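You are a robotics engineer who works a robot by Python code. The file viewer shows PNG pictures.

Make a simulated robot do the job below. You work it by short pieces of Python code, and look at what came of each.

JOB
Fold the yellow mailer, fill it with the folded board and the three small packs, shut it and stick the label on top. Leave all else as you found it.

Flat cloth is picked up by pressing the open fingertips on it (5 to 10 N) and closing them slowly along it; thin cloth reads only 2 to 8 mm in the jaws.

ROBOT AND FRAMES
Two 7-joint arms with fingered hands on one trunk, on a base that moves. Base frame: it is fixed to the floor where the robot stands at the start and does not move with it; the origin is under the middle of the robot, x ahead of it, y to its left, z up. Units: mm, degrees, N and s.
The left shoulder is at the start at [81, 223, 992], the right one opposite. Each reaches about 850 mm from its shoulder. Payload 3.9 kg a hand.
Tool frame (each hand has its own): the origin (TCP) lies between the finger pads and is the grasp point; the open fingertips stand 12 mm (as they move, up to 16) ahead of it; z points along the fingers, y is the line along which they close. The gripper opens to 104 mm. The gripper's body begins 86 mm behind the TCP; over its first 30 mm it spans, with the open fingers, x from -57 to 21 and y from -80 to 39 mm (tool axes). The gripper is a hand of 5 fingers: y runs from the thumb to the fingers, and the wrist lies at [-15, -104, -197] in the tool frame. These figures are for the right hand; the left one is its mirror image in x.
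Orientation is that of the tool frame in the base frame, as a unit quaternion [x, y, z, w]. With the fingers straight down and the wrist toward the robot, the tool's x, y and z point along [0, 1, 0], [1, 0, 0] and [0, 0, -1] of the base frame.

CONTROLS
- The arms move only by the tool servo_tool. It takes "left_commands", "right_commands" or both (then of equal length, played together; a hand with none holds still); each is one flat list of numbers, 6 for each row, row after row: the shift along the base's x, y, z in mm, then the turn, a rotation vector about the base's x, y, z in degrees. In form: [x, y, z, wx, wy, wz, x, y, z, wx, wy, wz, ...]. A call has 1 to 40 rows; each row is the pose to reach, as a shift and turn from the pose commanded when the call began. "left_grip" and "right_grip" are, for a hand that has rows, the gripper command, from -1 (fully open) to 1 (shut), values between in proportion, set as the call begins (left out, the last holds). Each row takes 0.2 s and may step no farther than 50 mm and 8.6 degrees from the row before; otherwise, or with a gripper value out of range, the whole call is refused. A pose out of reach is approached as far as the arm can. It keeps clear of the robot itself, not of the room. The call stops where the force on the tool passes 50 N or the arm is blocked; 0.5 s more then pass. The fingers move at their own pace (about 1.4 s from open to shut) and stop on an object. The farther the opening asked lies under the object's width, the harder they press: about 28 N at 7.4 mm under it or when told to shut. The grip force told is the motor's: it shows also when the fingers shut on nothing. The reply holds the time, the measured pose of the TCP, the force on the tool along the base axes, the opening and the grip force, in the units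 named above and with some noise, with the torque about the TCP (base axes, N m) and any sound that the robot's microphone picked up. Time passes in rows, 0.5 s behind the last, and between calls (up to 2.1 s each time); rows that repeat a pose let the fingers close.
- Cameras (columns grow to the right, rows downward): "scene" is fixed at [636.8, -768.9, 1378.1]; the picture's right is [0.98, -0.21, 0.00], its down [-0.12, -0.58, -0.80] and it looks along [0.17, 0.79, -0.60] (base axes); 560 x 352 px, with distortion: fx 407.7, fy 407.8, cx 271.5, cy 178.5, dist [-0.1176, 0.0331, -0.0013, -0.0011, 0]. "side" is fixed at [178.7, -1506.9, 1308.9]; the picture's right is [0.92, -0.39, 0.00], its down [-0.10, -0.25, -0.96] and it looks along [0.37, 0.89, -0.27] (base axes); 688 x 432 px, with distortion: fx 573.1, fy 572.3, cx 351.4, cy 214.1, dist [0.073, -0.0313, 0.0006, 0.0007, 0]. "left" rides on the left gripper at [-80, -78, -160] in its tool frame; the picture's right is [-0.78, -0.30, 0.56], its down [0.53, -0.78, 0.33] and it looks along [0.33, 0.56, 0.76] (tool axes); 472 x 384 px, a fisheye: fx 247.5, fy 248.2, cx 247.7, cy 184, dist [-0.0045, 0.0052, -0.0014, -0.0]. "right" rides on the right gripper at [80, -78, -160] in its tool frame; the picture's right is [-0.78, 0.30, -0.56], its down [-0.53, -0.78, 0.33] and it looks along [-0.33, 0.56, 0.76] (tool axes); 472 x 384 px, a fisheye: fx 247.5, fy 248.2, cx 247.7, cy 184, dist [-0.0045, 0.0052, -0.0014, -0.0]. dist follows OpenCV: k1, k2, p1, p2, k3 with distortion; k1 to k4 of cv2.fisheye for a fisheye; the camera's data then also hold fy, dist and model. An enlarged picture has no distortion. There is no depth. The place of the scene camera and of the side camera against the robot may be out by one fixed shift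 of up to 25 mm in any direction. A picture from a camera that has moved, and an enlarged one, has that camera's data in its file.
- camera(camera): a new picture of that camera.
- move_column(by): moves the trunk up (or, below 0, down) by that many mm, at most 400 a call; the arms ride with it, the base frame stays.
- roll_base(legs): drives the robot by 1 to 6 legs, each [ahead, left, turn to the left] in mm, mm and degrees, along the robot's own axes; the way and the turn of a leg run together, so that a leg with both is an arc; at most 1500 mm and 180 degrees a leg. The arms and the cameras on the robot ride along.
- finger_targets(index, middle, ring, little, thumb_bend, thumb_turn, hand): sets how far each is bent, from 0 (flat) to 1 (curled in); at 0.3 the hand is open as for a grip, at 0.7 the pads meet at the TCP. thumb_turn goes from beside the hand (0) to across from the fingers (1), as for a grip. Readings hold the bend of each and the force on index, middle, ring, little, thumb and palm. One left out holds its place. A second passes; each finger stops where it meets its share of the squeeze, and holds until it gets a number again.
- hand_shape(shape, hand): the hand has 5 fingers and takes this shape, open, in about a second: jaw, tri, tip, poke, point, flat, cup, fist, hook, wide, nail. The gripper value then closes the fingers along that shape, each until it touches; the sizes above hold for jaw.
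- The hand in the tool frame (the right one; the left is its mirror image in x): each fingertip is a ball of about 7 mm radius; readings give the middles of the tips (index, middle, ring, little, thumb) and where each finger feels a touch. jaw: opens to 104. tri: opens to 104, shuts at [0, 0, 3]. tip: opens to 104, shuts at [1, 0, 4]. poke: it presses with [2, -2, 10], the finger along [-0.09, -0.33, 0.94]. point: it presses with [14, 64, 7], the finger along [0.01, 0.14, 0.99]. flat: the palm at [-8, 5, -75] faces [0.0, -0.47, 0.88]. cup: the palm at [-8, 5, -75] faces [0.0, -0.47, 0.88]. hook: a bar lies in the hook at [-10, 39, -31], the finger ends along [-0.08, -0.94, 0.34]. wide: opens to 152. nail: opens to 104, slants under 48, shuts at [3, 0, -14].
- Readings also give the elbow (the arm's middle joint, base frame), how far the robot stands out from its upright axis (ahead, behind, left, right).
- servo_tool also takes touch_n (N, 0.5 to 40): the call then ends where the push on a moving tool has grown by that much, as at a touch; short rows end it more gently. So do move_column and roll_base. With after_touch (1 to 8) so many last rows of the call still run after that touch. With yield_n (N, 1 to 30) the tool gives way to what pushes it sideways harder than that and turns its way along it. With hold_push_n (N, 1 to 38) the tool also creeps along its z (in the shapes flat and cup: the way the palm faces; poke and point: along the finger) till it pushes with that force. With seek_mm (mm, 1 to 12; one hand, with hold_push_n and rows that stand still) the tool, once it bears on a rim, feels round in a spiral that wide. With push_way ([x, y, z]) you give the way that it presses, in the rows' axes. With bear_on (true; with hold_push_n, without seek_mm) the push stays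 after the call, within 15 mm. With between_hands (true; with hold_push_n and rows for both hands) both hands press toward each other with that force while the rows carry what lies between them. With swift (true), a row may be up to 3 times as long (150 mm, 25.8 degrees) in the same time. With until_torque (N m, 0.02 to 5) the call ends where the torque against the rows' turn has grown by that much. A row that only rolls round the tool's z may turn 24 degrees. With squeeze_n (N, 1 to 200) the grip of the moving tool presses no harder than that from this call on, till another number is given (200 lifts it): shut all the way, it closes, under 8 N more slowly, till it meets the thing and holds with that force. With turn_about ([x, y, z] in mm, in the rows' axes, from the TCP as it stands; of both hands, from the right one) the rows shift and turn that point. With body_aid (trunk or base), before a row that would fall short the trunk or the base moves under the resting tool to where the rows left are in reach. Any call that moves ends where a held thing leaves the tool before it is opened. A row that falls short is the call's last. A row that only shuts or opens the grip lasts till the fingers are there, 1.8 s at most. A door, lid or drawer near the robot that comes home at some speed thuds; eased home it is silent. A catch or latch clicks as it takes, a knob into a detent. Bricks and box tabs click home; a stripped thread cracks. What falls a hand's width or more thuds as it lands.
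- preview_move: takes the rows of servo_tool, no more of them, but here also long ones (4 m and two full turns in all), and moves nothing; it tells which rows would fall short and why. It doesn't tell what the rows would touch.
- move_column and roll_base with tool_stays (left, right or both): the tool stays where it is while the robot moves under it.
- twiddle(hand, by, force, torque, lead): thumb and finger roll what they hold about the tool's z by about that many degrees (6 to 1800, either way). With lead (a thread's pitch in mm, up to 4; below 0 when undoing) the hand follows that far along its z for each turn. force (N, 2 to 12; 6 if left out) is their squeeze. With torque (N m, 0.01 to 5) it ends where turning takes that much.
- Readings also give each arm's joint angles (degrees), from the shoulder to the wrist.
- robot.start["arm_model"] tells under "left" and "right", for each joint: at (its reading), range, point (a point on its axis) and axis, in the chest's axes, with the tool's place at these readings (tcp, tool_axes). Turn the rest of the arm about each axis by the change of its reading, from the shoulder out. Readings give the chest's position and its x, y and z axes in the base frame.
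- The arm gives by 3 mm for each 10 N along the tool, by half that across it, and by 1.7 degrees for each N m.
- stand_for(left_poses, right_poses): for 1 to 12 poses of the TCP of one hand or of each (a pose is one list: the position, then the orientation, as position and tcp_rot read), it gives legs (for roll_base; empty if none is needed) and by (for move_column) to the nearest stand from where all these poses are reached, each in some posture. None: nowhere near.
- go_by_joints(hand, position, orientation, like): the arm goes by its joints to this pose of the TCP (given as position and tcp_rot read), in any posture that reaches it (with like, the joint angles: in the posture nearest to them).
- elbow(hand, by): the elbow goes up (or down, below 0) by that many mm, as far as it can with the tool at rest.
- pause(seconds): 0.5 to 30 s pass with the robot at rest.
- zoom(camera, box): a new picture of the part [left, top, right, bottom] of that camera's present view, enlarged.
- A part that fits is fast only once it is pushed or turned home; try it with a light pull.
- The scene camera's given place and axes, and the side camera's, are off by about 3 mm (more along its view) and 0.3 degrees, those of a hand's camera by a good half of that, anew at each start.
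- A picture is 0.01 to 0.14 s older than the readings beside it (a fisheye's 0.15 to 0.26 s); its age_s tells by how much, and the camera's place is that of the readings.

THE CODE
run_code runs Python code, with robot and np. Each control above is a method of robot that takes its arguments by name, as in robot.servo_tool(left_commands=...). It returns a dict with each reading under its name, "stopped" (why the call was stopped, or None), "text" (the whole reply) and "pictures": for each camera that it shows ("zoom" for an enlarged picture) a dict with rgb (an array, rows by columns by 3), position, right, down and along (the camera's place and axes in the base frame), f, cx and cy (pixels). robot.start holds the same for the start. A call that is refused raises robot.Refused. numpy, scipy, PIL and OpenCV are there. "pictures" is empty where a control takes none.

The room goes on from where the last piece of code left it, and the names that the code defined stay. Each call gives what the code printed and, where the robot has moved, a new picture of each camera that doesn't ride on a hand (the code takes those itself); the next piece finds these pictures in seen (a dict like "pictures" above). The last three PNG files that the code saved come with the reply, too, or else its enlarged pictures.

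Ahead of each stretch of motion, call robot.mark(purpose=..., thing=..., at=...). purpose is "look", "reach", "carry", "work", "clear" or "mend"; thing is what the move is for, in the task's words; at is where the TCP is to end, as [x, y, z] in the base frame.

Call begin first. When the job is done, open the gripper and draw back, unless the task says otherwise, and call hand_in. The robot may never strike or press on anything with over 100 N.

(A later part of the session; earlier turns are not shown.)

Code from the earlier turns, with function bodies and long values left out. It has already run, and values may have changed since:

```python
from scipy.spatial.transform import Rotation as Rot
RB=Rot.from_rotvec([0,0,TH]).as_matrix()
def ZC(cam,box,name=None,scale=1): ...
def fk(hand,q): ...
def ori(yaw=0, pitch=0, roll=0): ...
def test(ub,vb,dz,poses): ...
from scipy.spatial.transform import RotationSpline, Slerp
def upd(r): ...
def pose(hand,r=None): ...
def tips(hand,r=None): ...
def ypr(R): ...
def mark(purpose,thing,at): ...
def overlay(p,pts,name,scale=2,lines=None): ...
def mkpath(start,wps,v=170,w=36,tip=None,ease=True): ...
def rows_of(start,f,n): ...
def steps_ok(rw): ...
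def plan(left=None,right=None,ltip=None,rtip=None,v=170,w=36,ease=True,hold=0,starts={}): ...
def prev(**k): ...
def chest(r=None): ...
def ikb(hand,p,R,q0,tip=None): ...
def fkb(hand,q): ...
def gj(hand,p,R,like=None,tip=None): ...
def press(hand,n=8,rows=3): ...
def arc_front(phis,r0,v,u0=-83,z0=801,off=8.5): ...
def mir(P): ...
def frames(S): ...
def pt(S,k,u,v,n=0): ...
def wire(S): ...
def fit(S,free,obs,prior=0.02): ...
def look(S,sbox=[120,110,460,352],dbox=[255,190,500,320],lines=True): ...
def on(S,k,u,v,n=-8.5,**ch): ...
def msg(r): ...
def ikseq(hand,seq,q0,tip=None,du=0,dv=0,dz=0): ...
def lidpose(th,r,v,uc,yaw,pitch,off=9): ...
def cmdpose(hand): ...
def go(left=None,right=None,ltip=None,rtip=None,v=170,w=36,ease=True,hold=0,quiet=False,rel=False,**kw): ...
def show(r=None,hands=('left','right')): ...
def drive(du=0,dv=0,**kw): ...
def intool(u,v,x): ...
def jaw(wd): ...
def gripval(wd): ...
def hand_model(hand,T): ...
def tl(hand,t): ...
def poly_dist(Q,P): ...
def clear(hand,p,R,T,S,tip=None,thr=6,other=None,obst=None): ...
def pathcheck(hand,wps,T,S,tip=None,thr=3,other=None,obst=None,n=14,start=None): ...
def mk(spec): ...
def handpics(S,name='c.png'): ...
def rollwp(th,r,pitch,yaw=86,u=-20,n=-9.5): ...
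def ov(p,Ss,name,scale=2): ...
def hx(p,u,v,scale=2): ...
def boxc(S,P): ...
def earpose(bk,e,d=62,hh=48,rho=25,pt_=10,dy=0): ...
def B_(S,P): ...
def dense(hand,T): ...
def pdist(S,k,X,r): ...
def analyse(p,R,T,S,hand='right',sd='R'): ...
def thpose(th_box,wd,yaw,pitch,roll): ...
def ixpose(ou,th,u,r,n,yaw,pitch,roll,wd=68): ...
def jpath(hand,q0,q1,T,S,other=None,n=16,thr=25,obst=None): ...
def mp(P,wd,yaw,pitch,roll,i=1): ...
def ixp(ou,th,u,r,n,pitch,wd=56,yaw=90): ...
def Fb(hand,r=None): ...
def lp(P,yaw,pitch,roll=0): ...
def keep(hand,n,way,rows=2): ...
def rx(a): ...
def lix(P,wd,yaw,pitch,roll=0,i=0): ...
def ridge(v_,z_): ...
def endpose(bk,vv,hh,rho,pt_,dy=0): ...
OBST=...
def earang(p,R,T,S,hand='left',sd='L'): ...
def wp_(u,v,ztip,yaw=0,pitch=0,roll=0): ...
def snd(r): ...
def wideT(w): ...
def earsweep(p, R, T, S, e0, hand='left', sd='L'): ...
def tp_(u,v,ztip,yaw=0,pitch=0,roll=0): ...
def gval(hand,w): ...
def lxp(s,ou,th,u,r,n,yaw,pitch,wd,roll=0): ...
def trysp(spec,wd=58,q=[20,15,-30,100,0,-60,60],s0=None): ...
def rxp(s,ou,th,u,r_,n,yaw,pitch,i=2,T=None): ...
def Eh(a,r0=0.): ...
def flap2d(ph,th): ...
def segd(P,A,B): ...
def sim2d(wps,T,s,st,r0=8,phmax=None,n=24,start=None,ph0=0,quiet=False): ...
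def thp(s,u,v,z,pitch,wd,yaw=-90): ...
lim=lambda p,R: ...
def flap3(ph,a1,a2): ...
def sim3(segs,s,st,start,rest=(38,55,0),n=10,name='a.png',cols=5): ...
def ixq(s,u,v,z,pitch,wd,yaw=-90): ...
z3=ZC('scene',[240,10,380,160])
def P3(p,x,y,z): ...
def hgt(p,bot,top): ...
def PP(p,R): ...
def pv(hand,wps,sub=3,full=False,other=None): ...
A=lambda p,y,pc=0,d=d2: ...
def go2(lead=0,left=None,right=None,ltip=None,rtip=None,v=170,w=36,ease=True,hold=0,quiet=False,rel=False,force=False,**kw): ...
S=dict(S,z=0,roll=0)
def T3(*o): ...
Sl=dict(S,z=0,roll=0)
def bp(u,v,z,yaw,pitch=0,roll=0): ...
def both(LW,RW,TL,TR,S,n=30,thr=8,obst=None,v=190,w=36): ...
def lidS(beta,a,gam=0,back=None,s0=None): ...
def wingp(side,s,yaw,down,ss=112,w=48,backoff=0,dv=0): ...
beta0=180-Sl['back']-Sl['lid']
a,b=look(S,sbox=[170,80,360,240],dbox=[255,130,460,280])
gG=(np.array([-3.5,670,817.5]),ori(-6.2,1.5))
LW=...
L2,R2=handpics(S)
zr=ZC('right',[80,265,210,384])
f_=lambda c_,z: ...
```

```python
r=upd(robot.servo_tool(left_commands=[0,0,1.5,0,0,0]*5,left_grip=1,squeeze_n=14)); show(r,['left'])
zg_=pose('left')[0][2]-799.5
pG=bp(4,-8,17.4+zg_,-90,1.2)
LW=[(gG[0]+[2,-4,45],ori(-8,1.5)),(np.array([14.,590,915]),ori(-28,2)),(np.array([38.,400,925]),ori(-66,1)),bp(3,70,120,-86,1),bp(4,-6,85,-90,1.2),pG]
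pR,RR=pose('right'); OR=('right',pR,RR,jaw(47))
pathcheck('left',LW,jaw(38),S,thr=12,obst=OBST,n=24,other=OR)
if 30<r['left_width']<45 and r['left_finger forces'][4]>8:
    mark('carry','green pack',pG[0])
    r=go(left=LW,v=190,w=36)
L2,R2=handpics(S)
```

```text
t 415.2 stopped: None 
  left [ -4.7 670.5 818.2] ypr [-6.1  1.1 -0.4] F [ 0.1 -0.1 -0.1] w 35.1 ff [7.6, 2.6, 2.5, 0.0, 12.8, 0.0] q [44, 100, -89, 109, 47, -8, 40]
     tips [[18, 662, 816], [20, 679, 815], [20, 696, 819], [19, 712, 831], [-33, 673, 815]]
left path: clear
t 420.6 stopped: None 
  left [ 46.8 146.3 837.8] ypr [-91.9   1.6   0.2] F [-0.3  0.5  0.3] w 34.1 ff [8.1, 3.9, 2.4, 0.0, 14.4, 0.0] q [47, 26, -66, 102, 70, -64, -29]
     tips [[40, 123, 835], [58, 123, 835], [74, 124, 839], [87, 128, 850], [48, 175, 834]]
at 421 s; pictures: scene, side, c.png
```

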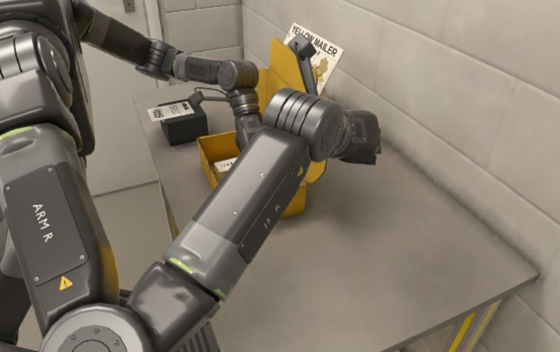

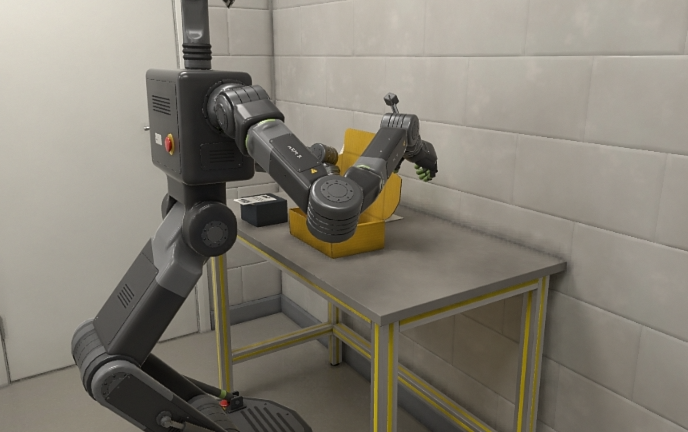

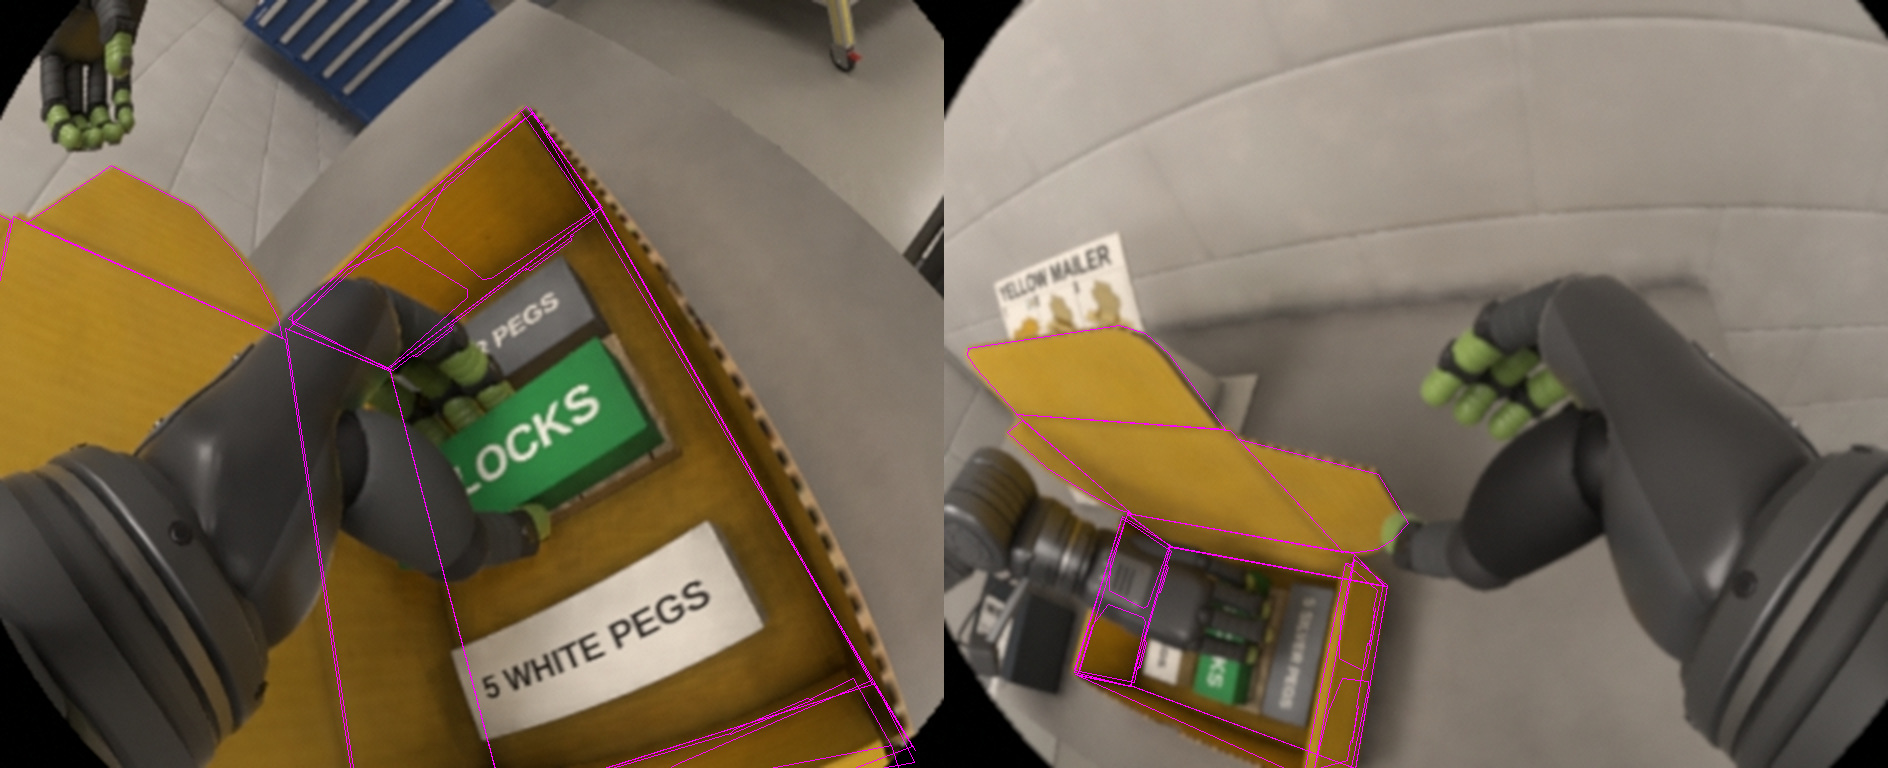

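```python
zc=ZC('scene',[240,10,380,160]); overlay(zc,None,'a.png',2,None)
tl_=T3((z3,484,66),(R2,995-944,279)); tr_=T3((z3,712,193),(R2,1119-944,233)); print(tl_,tr_)
bl_=P3(a,483,160,799.5); print(bl_)
top=(tl_[0]+tr_[0])/2; bot=np.array([(172+bl_[0])/2,top[1],799.5]); d_=top-bot; Lc=np.linalg.norm(d_); ez=d_/Lc
ey=(tl_[0]-tr_[0]); wc=np.linalg.norm(ey); ey=ey-ez*(ey@ez); ey/=np.linalg.norm(ey); ex=np.cross(ey,ez)
OBST['card']=((top+bot)/2+ex*40,np.c_[ex,ey,ez],np.array([43,wc/2+3,Lc/2+3])); print(OBST['card'],np.degrees(np.arctan2(ez[0],ez[2])))
preL=wingp(1,lidS(beta0,0),10,42,backoff=75)
LW=[bp(4,-8,65,-90,1),bp(0,30,112,-86,1),bp(-12,180,155,-56,0,-13),bp(40,255,205,-18,0,-35),preL]
pathcheck('left',LW,jaw(48),S,thr=20,obst=OBST,n=24,other=OR); pv('left',LW)
print(clear('left',*wingp(1,lidS(beta0,0),10,42),jaw(48),None,thr=80,obst=OBST))
```

```text
(array([ 284.2,  425.2, 1081.6]), [2.4, 2.4]) (array([ 315.7,  229.7, 1065.3]), [0.0, 0.0])
[162.1 486.3 799.5]
(array([268.9, 334.6, 919.3]), array([[ 0.9, -0.2,  0.4],
       [ 0.2,  1. ,  0. ],
       [-0.4,  0.1,  0.9]]), array([ 43. , 102.3, 155.2])) 25.878280478684488
left path: clear
left 15 every row is in reach
card/ring1 49
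at 421 s; pictures: scene, side, a.png
```

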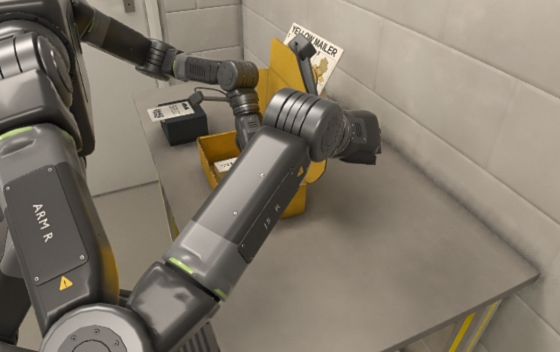

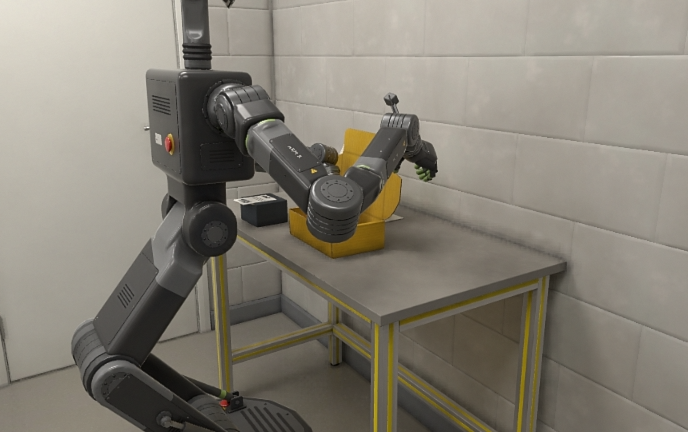

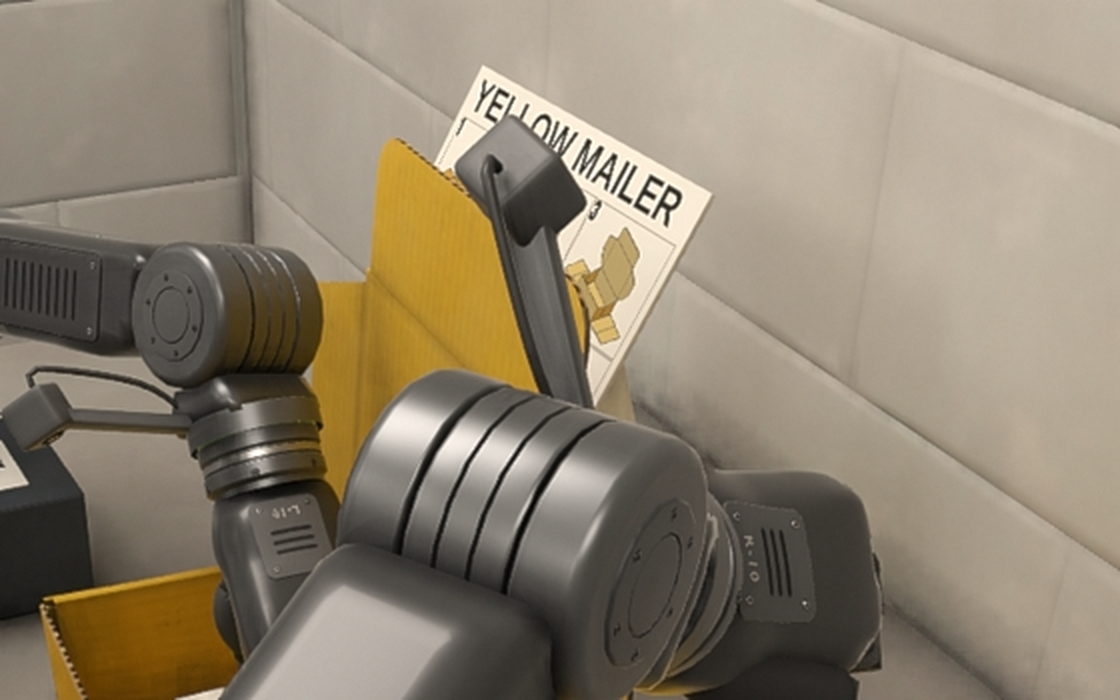

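```python
t_=np.radians(26); ez=np.array([np.sin(t_),0,np.cos(t_)]); ex=np.array([np.cos(t_),0,-np.sin(t_)])
OBST['card']=(np.array([164,350,799.5])+ez*150+ex*40,np.c_[ex,[0,1,0],ez],np.array([42,140,155.]))
pathcheck('left',LW,jaw(48),S,thr=20,obst=OBST,n=24,other=OR)
mark('reach','lid wings of the mailer',preL[0])
r=go2(lead=2,left=LW,left_grip=gval('left',47),v=190,w=36)
if not r['stopped']:
    r=drive(-190,-22,tool_stays='both')
a,b=look(S,sbox=[170,30,400,250],dbox=[255,110,460,280]); L2,R2=handpics(S)
```

```text
left path: clear
t 426.6 stopped: None 
  left [ 133.2  372.1 1042.7] ypr [  7.6   0.4 -47.9] F [ 0.3  0.  -0.7] w 44.8 ff [0.0, 0.1, 0.1, 0.0, 0.1, 0.0] q [38, 73, -38, 124, 68, -41, 74]
     tips [[164, 369, 1045], [163, 380, 1032], [161, 394, 1022], [161, 413, 1020], [101, 365, 1040]]
t 431.3 stopped: None 
  left [ 136.2  373.8 1040.5] ypr [  7.7  -0.  -47.8] F [-0.3 -1.1 -0.6] w 44.8 ff [0.1, 0.0, 0.0, 0.0, 0.0, 0.1] q [59, 45, -43, 78, 80, -51, 41]
     tips [[167, 371, 1042], [166, 382, 1030], [164, 396, 1020], [164, 415, 1017], [104, 367, 1038]]
  right [ 121.4  -69.7 1042.3] ypr [-12.5  -0.9  47.9] F [ 0.   1.1 -0.6] w 47.0 ff [0.1, 0.0, 0.1, 0.0, 0.1, 0.0] q [50, 37, -24, 83, 66, -62, 44]
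     tips [[152, -69, 1044], [151, -81, 1032], [148, -94, 1021], [146, -112, 1019], [91, -60, 1041]]
robot at [-506.9  162.6] 10.1
at 431 s; pictures: scene, side, a.png, b.png, c.png
```

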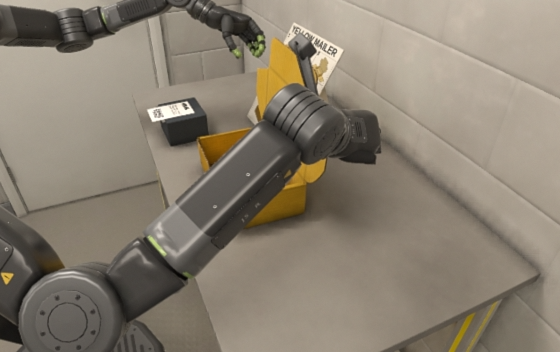

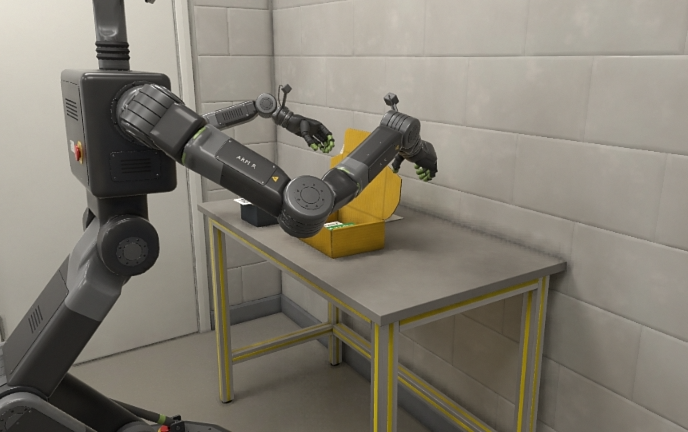

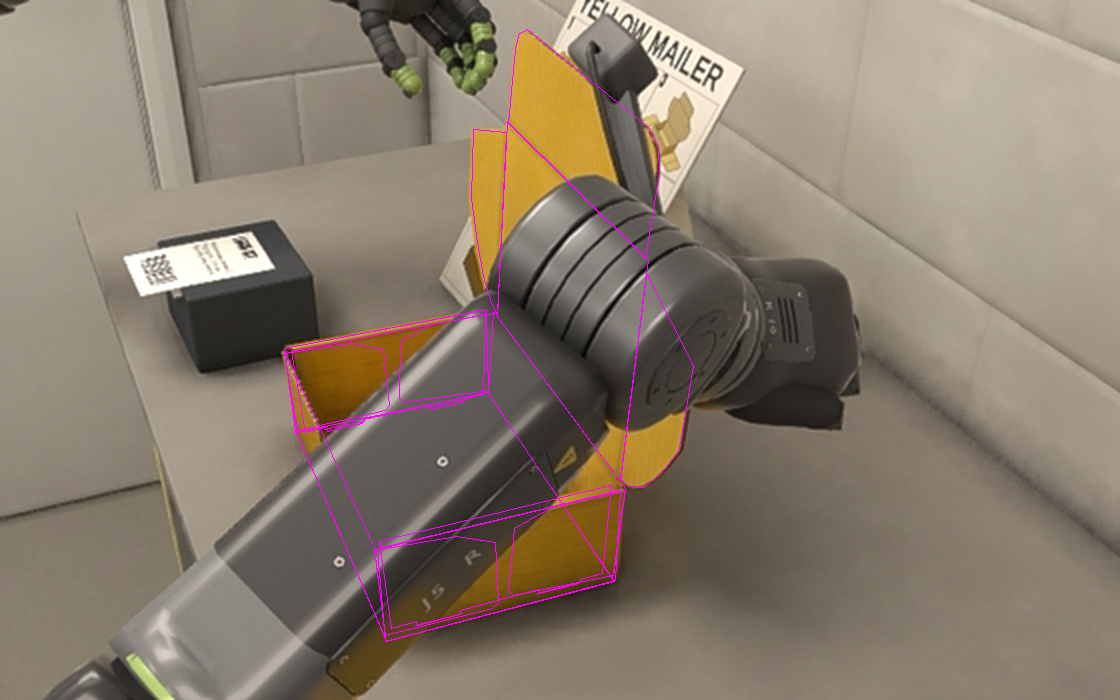

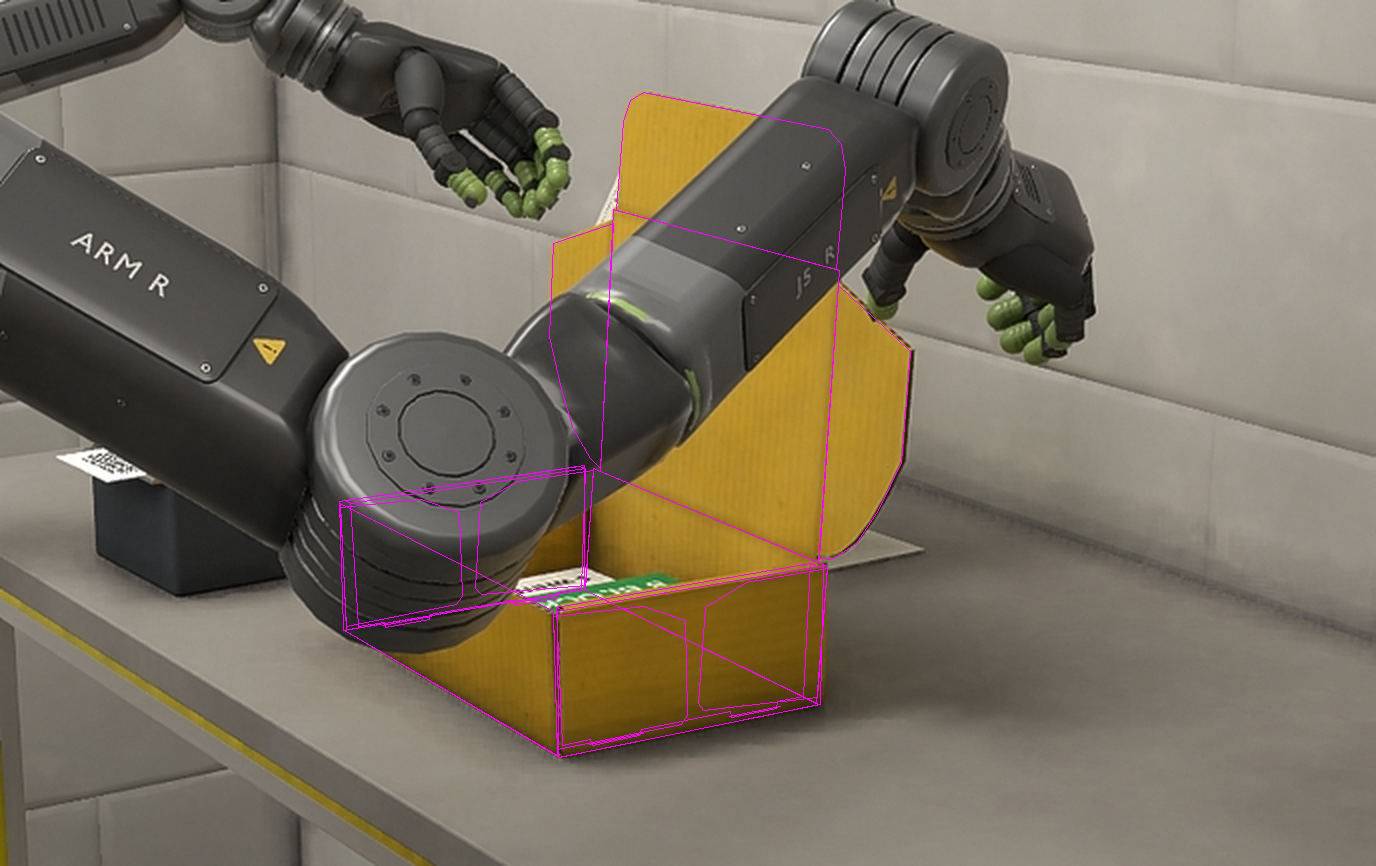

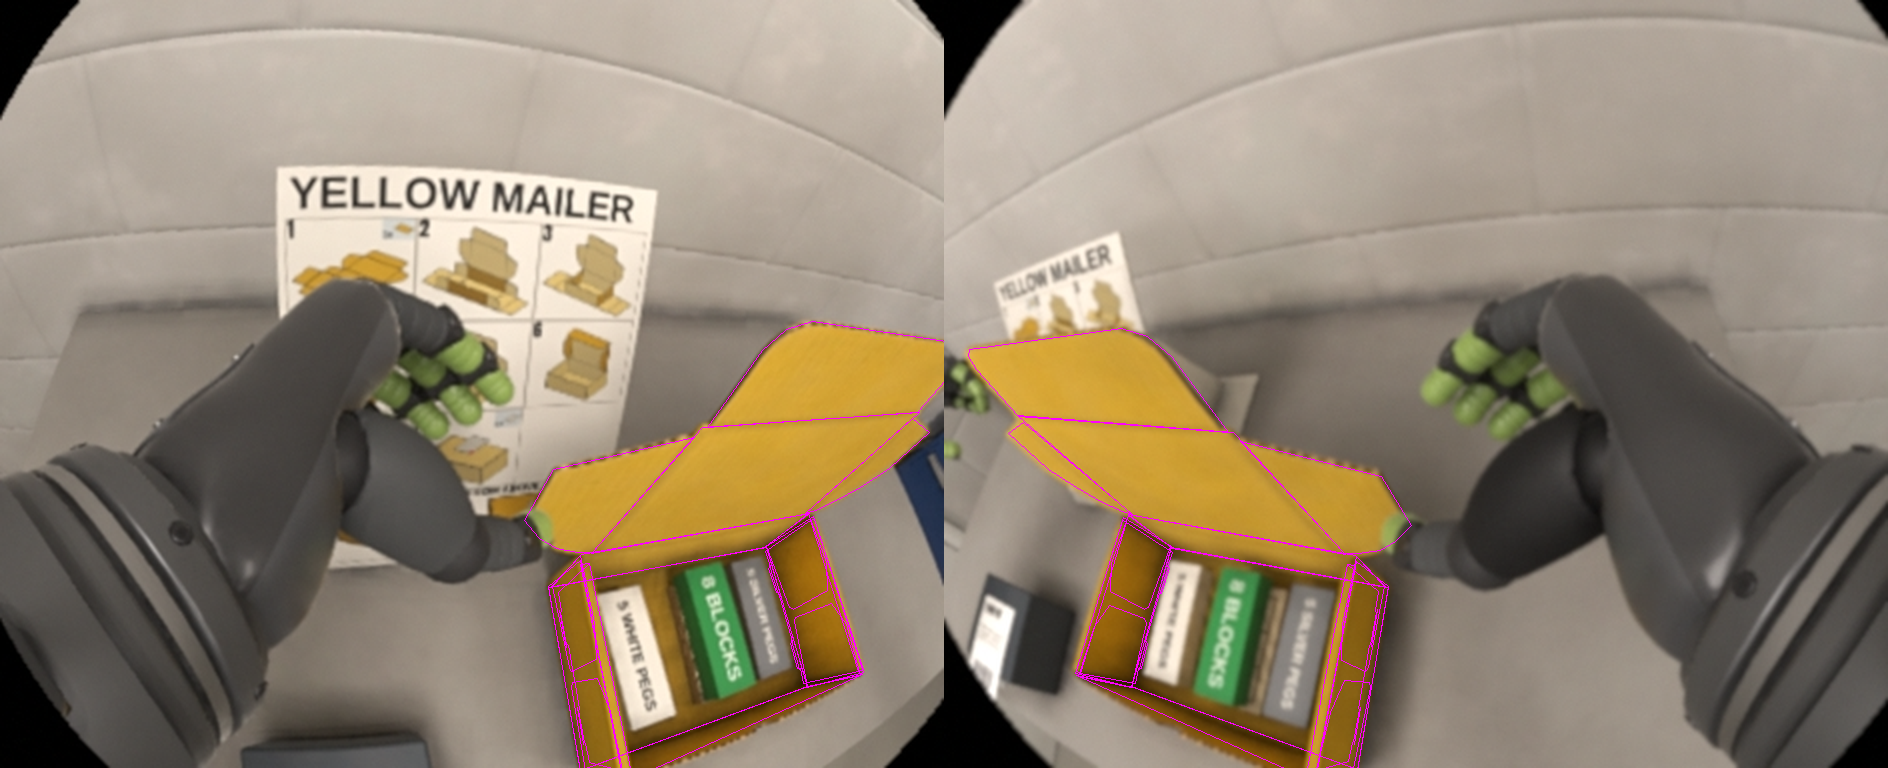

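```python
def pv2(LW,RW,sub=2):
    c={}
    for hand,wps in (('left',LW),('right',RW)):
        st=cmdpose(hand); rows=[]; prevp=st
        for p,R in wps:
            sl=Slerp([0,1],Rot.from_matrix(np.array([prevp[1],R])))
            for s_ in np.arange(1,sub+1)/sub:
                rows.append(np.r_[RB@(prevp[0]*(1-s_)+np.array(p)*s_-st[0]),RB@Rot.from_matrix(sl(s_).as_matrix()@st[1].T).as_rotvec(degrees=True)])
            prevp=(np.array(p,float),R)
        c[hand+'_commands']=[round(float(x),2) for x in np.ravel(rows)]
    t=robot.preview_move(**c)['text']; print('\n'.join(l for l in t.split('\n') if 'fingertips' not in l)[:900])
seq=[(beta0,0,None,10,42),(beta0-2,22,None,22,40),(beta0-4,45,87,37,37),(beta0-7,70,88,53,33),(82,88,89,66,29),(72,93,90,69,24),(61,93,90,69,18),(51,92,90,69,13)]
FL=[wingp(1,lidS(be,a_,0,bk),yw,dn) for be,a_,bk,yw,dn in seq]; FR=[wingp(-1,lidS(be,a_,0,bk),yw,dn) for be,a_,bk,yw,dn in seq]
pv2(FL,FR,4)
for (be,a_,bk,yw,dn),pl,pr in zip(seq,FL,FR):
    print(round(be),a_,boxc(Sl,pl[0]).round(),clear('left',*pl,jaw(2),lidS(be,a_,0,bk),thr=15,other=('right',*pr,jaw(2)),obst=OBST))
for hd,pp in (('left',FL[-1]),('right',FR[-1])): print(ikb(hd,*pp,[5,5,-30,110,-55,-55,135]))
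```

```text
every row is in reach
94 0 [ 94. 167. 191.] wL/ring2 -3
92 22 [ 71. 164. 192.] wL/index2 -1
90 45 [ 49. 153. 191.] wL/index2 -2
86 70 [ 30. 135. 188.] wL/index2 -2
82 88 [ 17. 120. 183.] wL/index2 -3
72 93 [ -1. 115. 170.] wL/index2 -3
61 93 [-17. 116. 153.] wL/index2 -3
51 92 [-29. 116. 135.] outL/little2 10, spL/little2 10, inL/little2 13, wL/index2 -3
(array([  3.6,   3.9, -27.4, 110.5, -53.9, -53.6, 136.4]), np.float64(0.0007648747009708967), np.float64(26.923773803725172), array([-456. ,  394. ,  876.8]))
(array([  4.2,   3.3, -30.3, 109.9, -57.7, -58.1, 139.6]), np.float64(0.0008169344006430072), np.float64(26.34282936930378), array([-458.3,  -74.4,  877.4]))
at 431 s; pictures: scene, side
```

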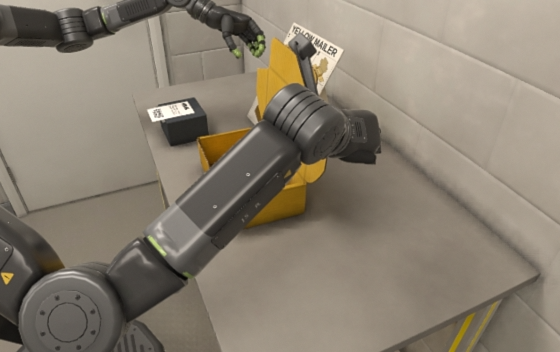

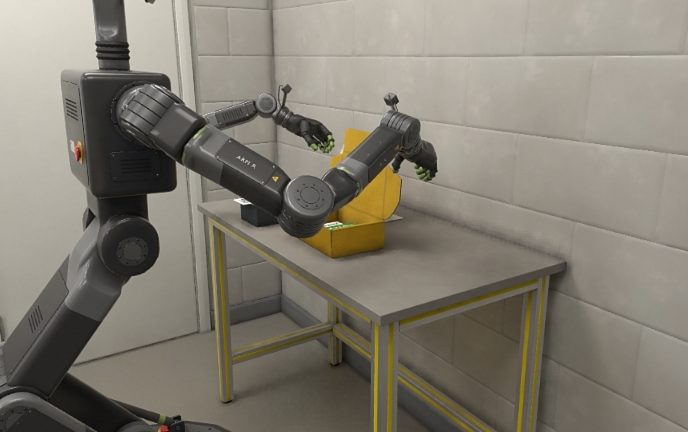

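```python
mark('reach','lid wings of the mailer',FL[0][0])
r=go(left=[FL[0]],right=[FR[0]],left_grip=gval('left',30),right_grip=gval('right',30),v=110)
r=upd(robot.servo_tool(left_commands=[0]*6,right_commands=[0]*6,left_grip=1,right_grip=1,squeeze_n=10)); show(r)
a,b=look(S,sbox=[170,30,400,250],dbox=[255,110,460,280]); L2,R2=handpics(S)
```

```text
t 433.5 stopped: None 
  left [142.6 317.8 991.2] ypr [  8.3  -0.2 -48. ] F [-0.8 -0.5 -0.3] w 29.2 ff [0.1, 0.1, 0.0, 0.0, 0.0, 0.0] q [56, 39, -46, 78, 72, -45, 47]
     tips [[165, 314, 993], [164, 325, 980], [162, 340, 971], [162, 359, 968], [122, 313, 989]]
  right [132.4 -16.4 993.4] ypr [-11.9  -0.3  47.9] F [-0.5  0.6  0. ] w 31.4 ff [0.0, 0.0, 0.0, 0.0, 0.1, 0.0] q [47, 31, -28, 82, 58, -56, 46]
     tips [[155, -14, 996], [153, -25, 982], [150, -39, 973], [149, -58, 970], [110, -10, 992]]
t 435.4 stopped: None 
  left [141.1 318.  991.2] ypr [  8.2  -0.2 -47.9] F [-0.  -0.3 -0.1] w 2.4 ff [4.4, 1.4, 1.8, 0.0, 7.4, 0.0] q [56, 39, -46, 78, 72, -45, 47]
     tips [[146, 312, 993], [146, 324, 981], [143, 336, 970], [139, 355, 968], [132, 315, 990]]
  right [132.6 -16.1 992.9] ypr [-11.7  -0.1  47.8] F [-0.1  0.1  0. ] w 0.6 ff [4.4, 2.6, 2.0, 0.0, 9.0, 0.0] q [47, 31, -28, 82, 58, -56, 46]
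     tips [[137, -9, 996], [136, -21, 983], [134, -34, 972], [128, -53, 970], [123, -12, 991]]
at 435 s; pictures: scene, side, a.png, b.png, c.png
```

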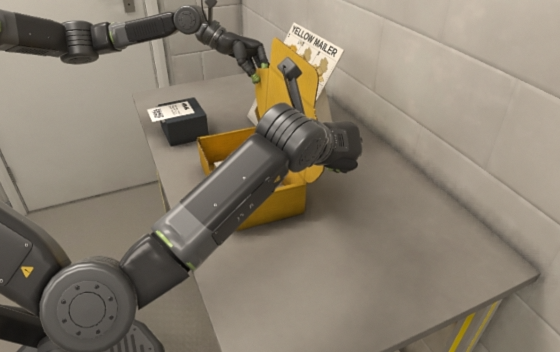

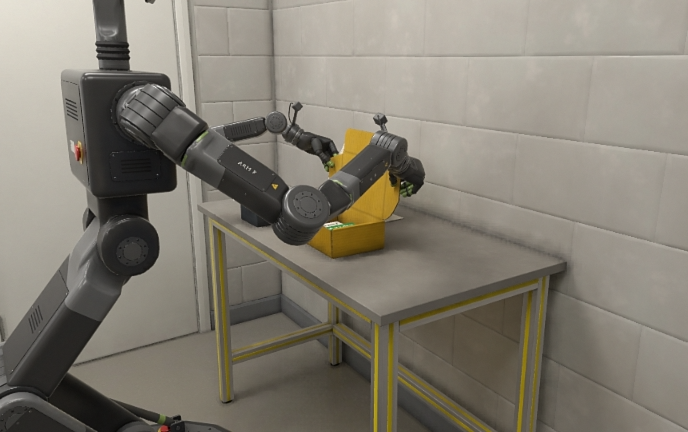

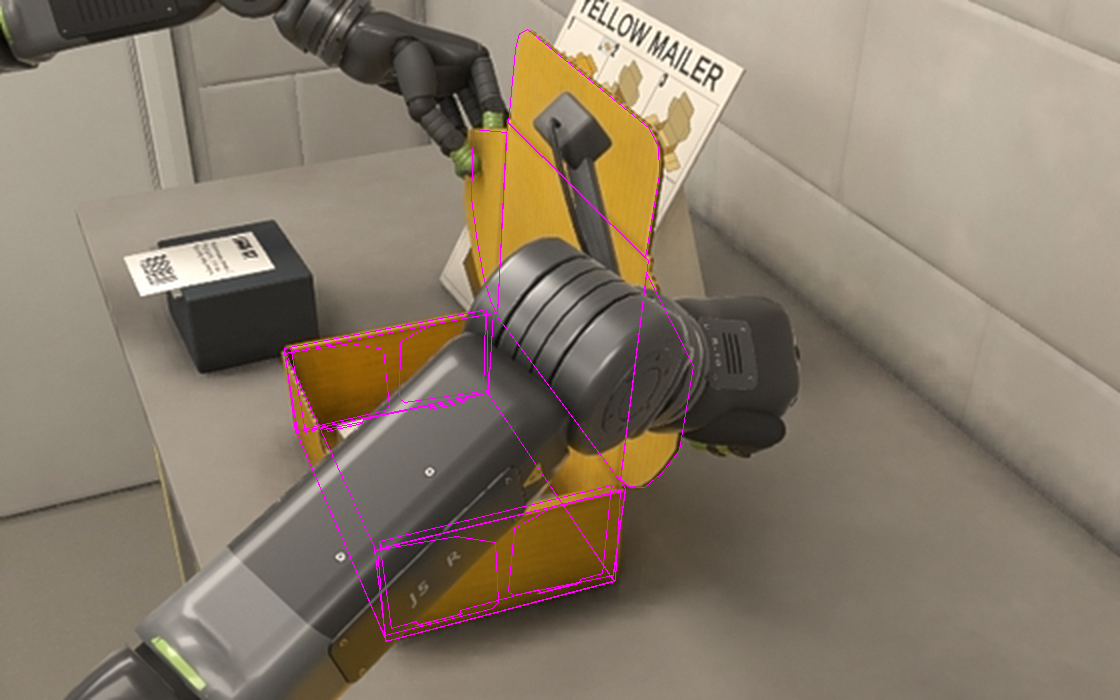

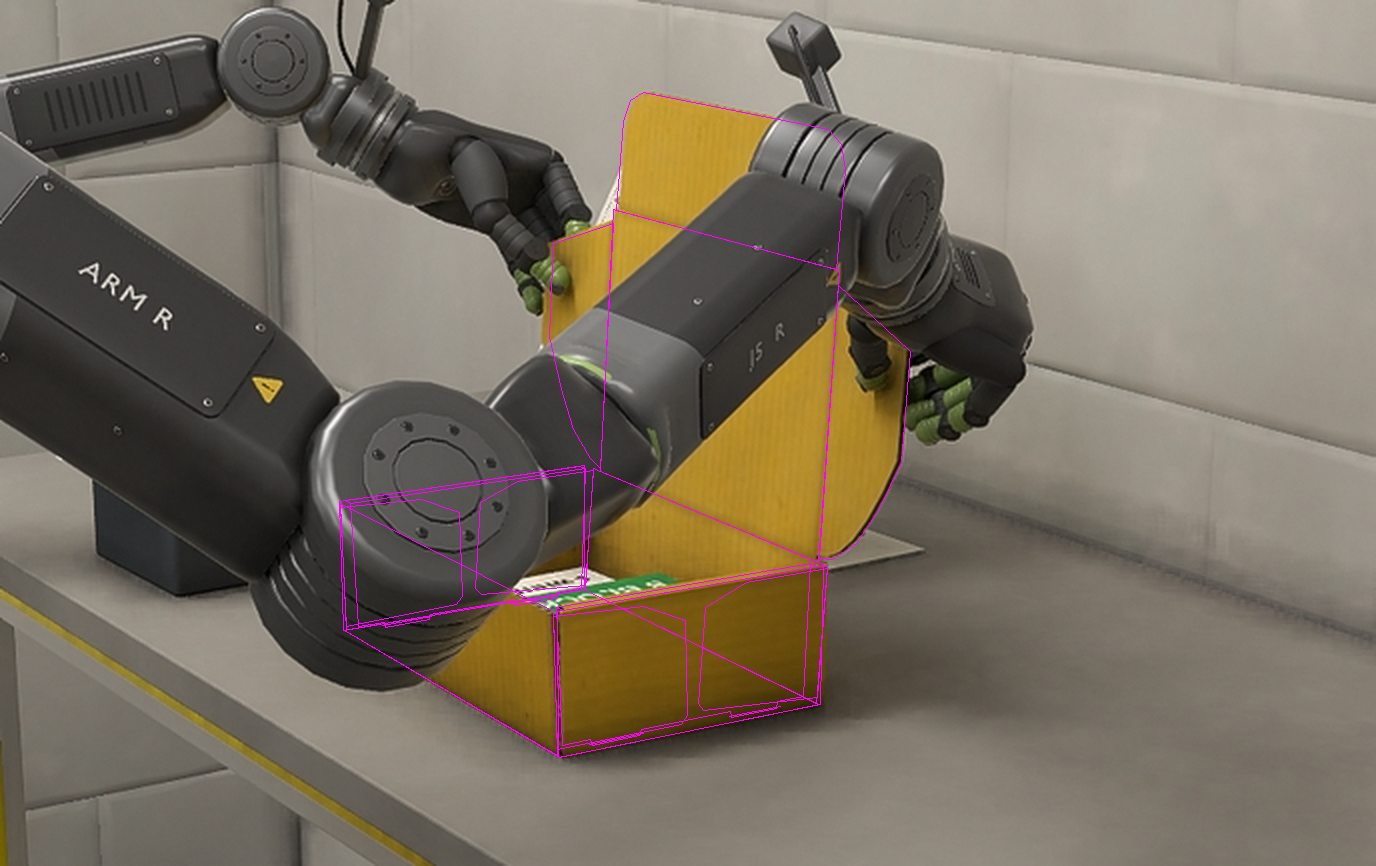

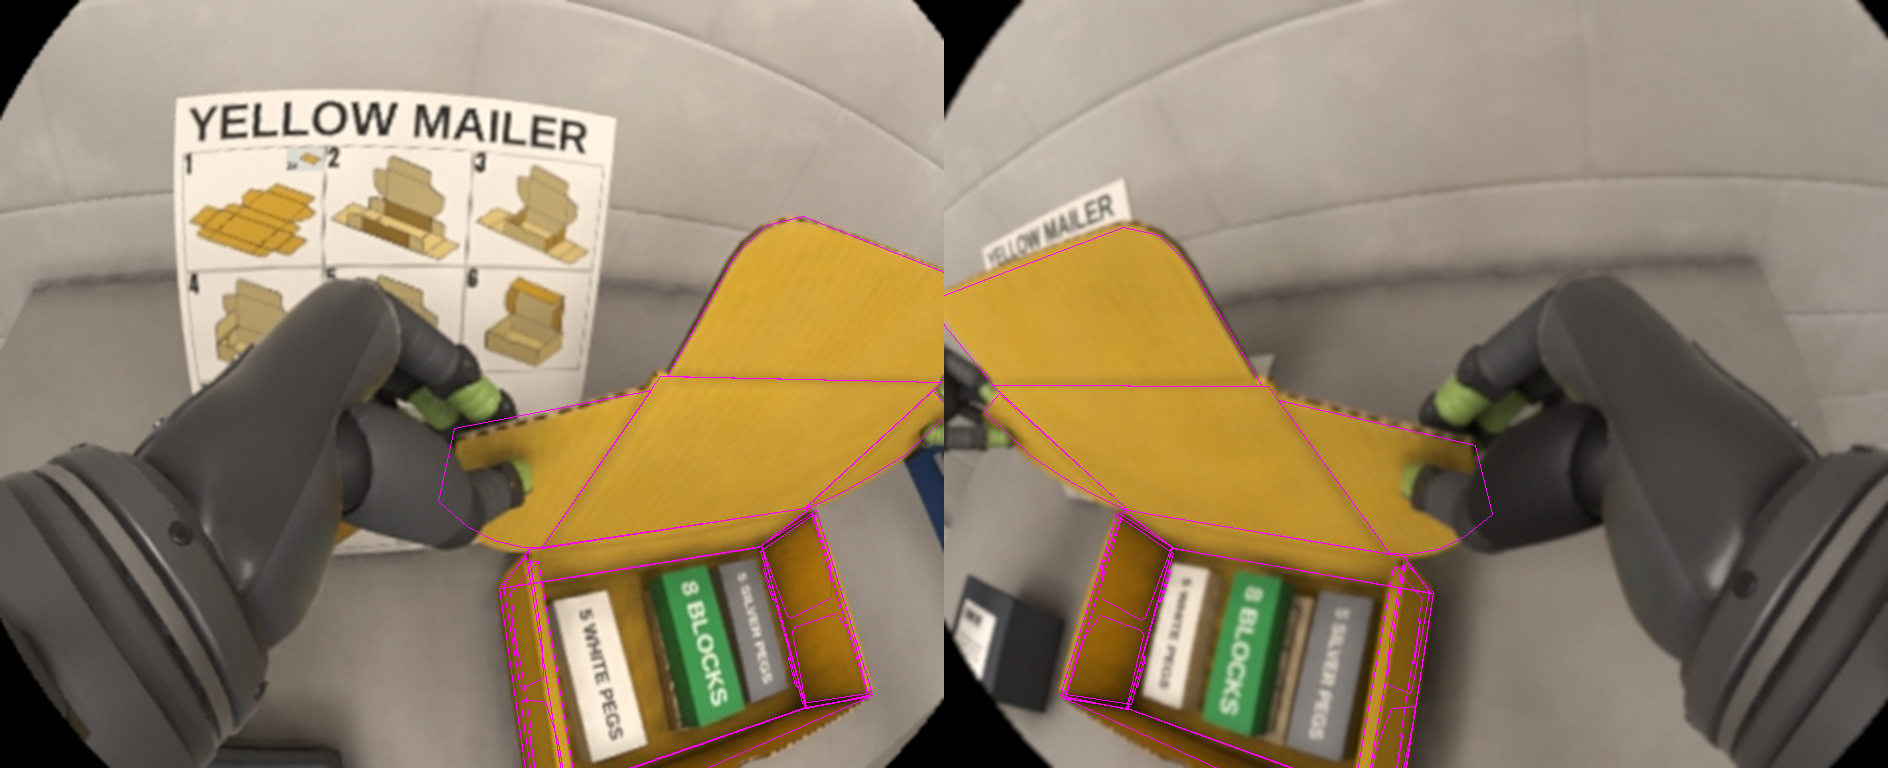

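```python
mark('work','lid wings of the mailer',FL[5][0])
r=go(left=FL[1:3],right=FR[1:3],v=70,w=26)
St=lidS(*seq[2][:2],0,seq[2][2])
a,b=look(St,sbox=[170,30,400,250],dbox=[255,110,460,280]); L2,R2=handpics(St)
```

```text
t 437.6 stopped: None 
  left [ 95.9 308.6 991.9] ypr [ 35.3   0.2 -53.1] F [0.4 5.6 0.1] w 1.5 ff [6.8, 2.5, 1.1, 0.1, 6.8, 0.0] q [41, 38, -40, 105, 21, -58, 103]
     tips [[105, 305, 995], [98, 315, 981], [89, 325, 970], [78, 339, 965], [89, 302, 991]]
  right [ 87.7  -2.4 992.8] ypr [-39.    0.8  53. ] F [-0.4 -5.3  2.3] w 0.6 ff [6.2, 3.6, 0.8, 0.1, 7.8, 0.1] q [31, 25, -23, 108, 14, -65, 90]
     tips [[95, 0, 995], [88, -9, 982], [80, -18, 973], [67, -31, 966], [83, 5, 992]]
at 438 s; pictures: scene, side, a.png, b.png, c.png
```

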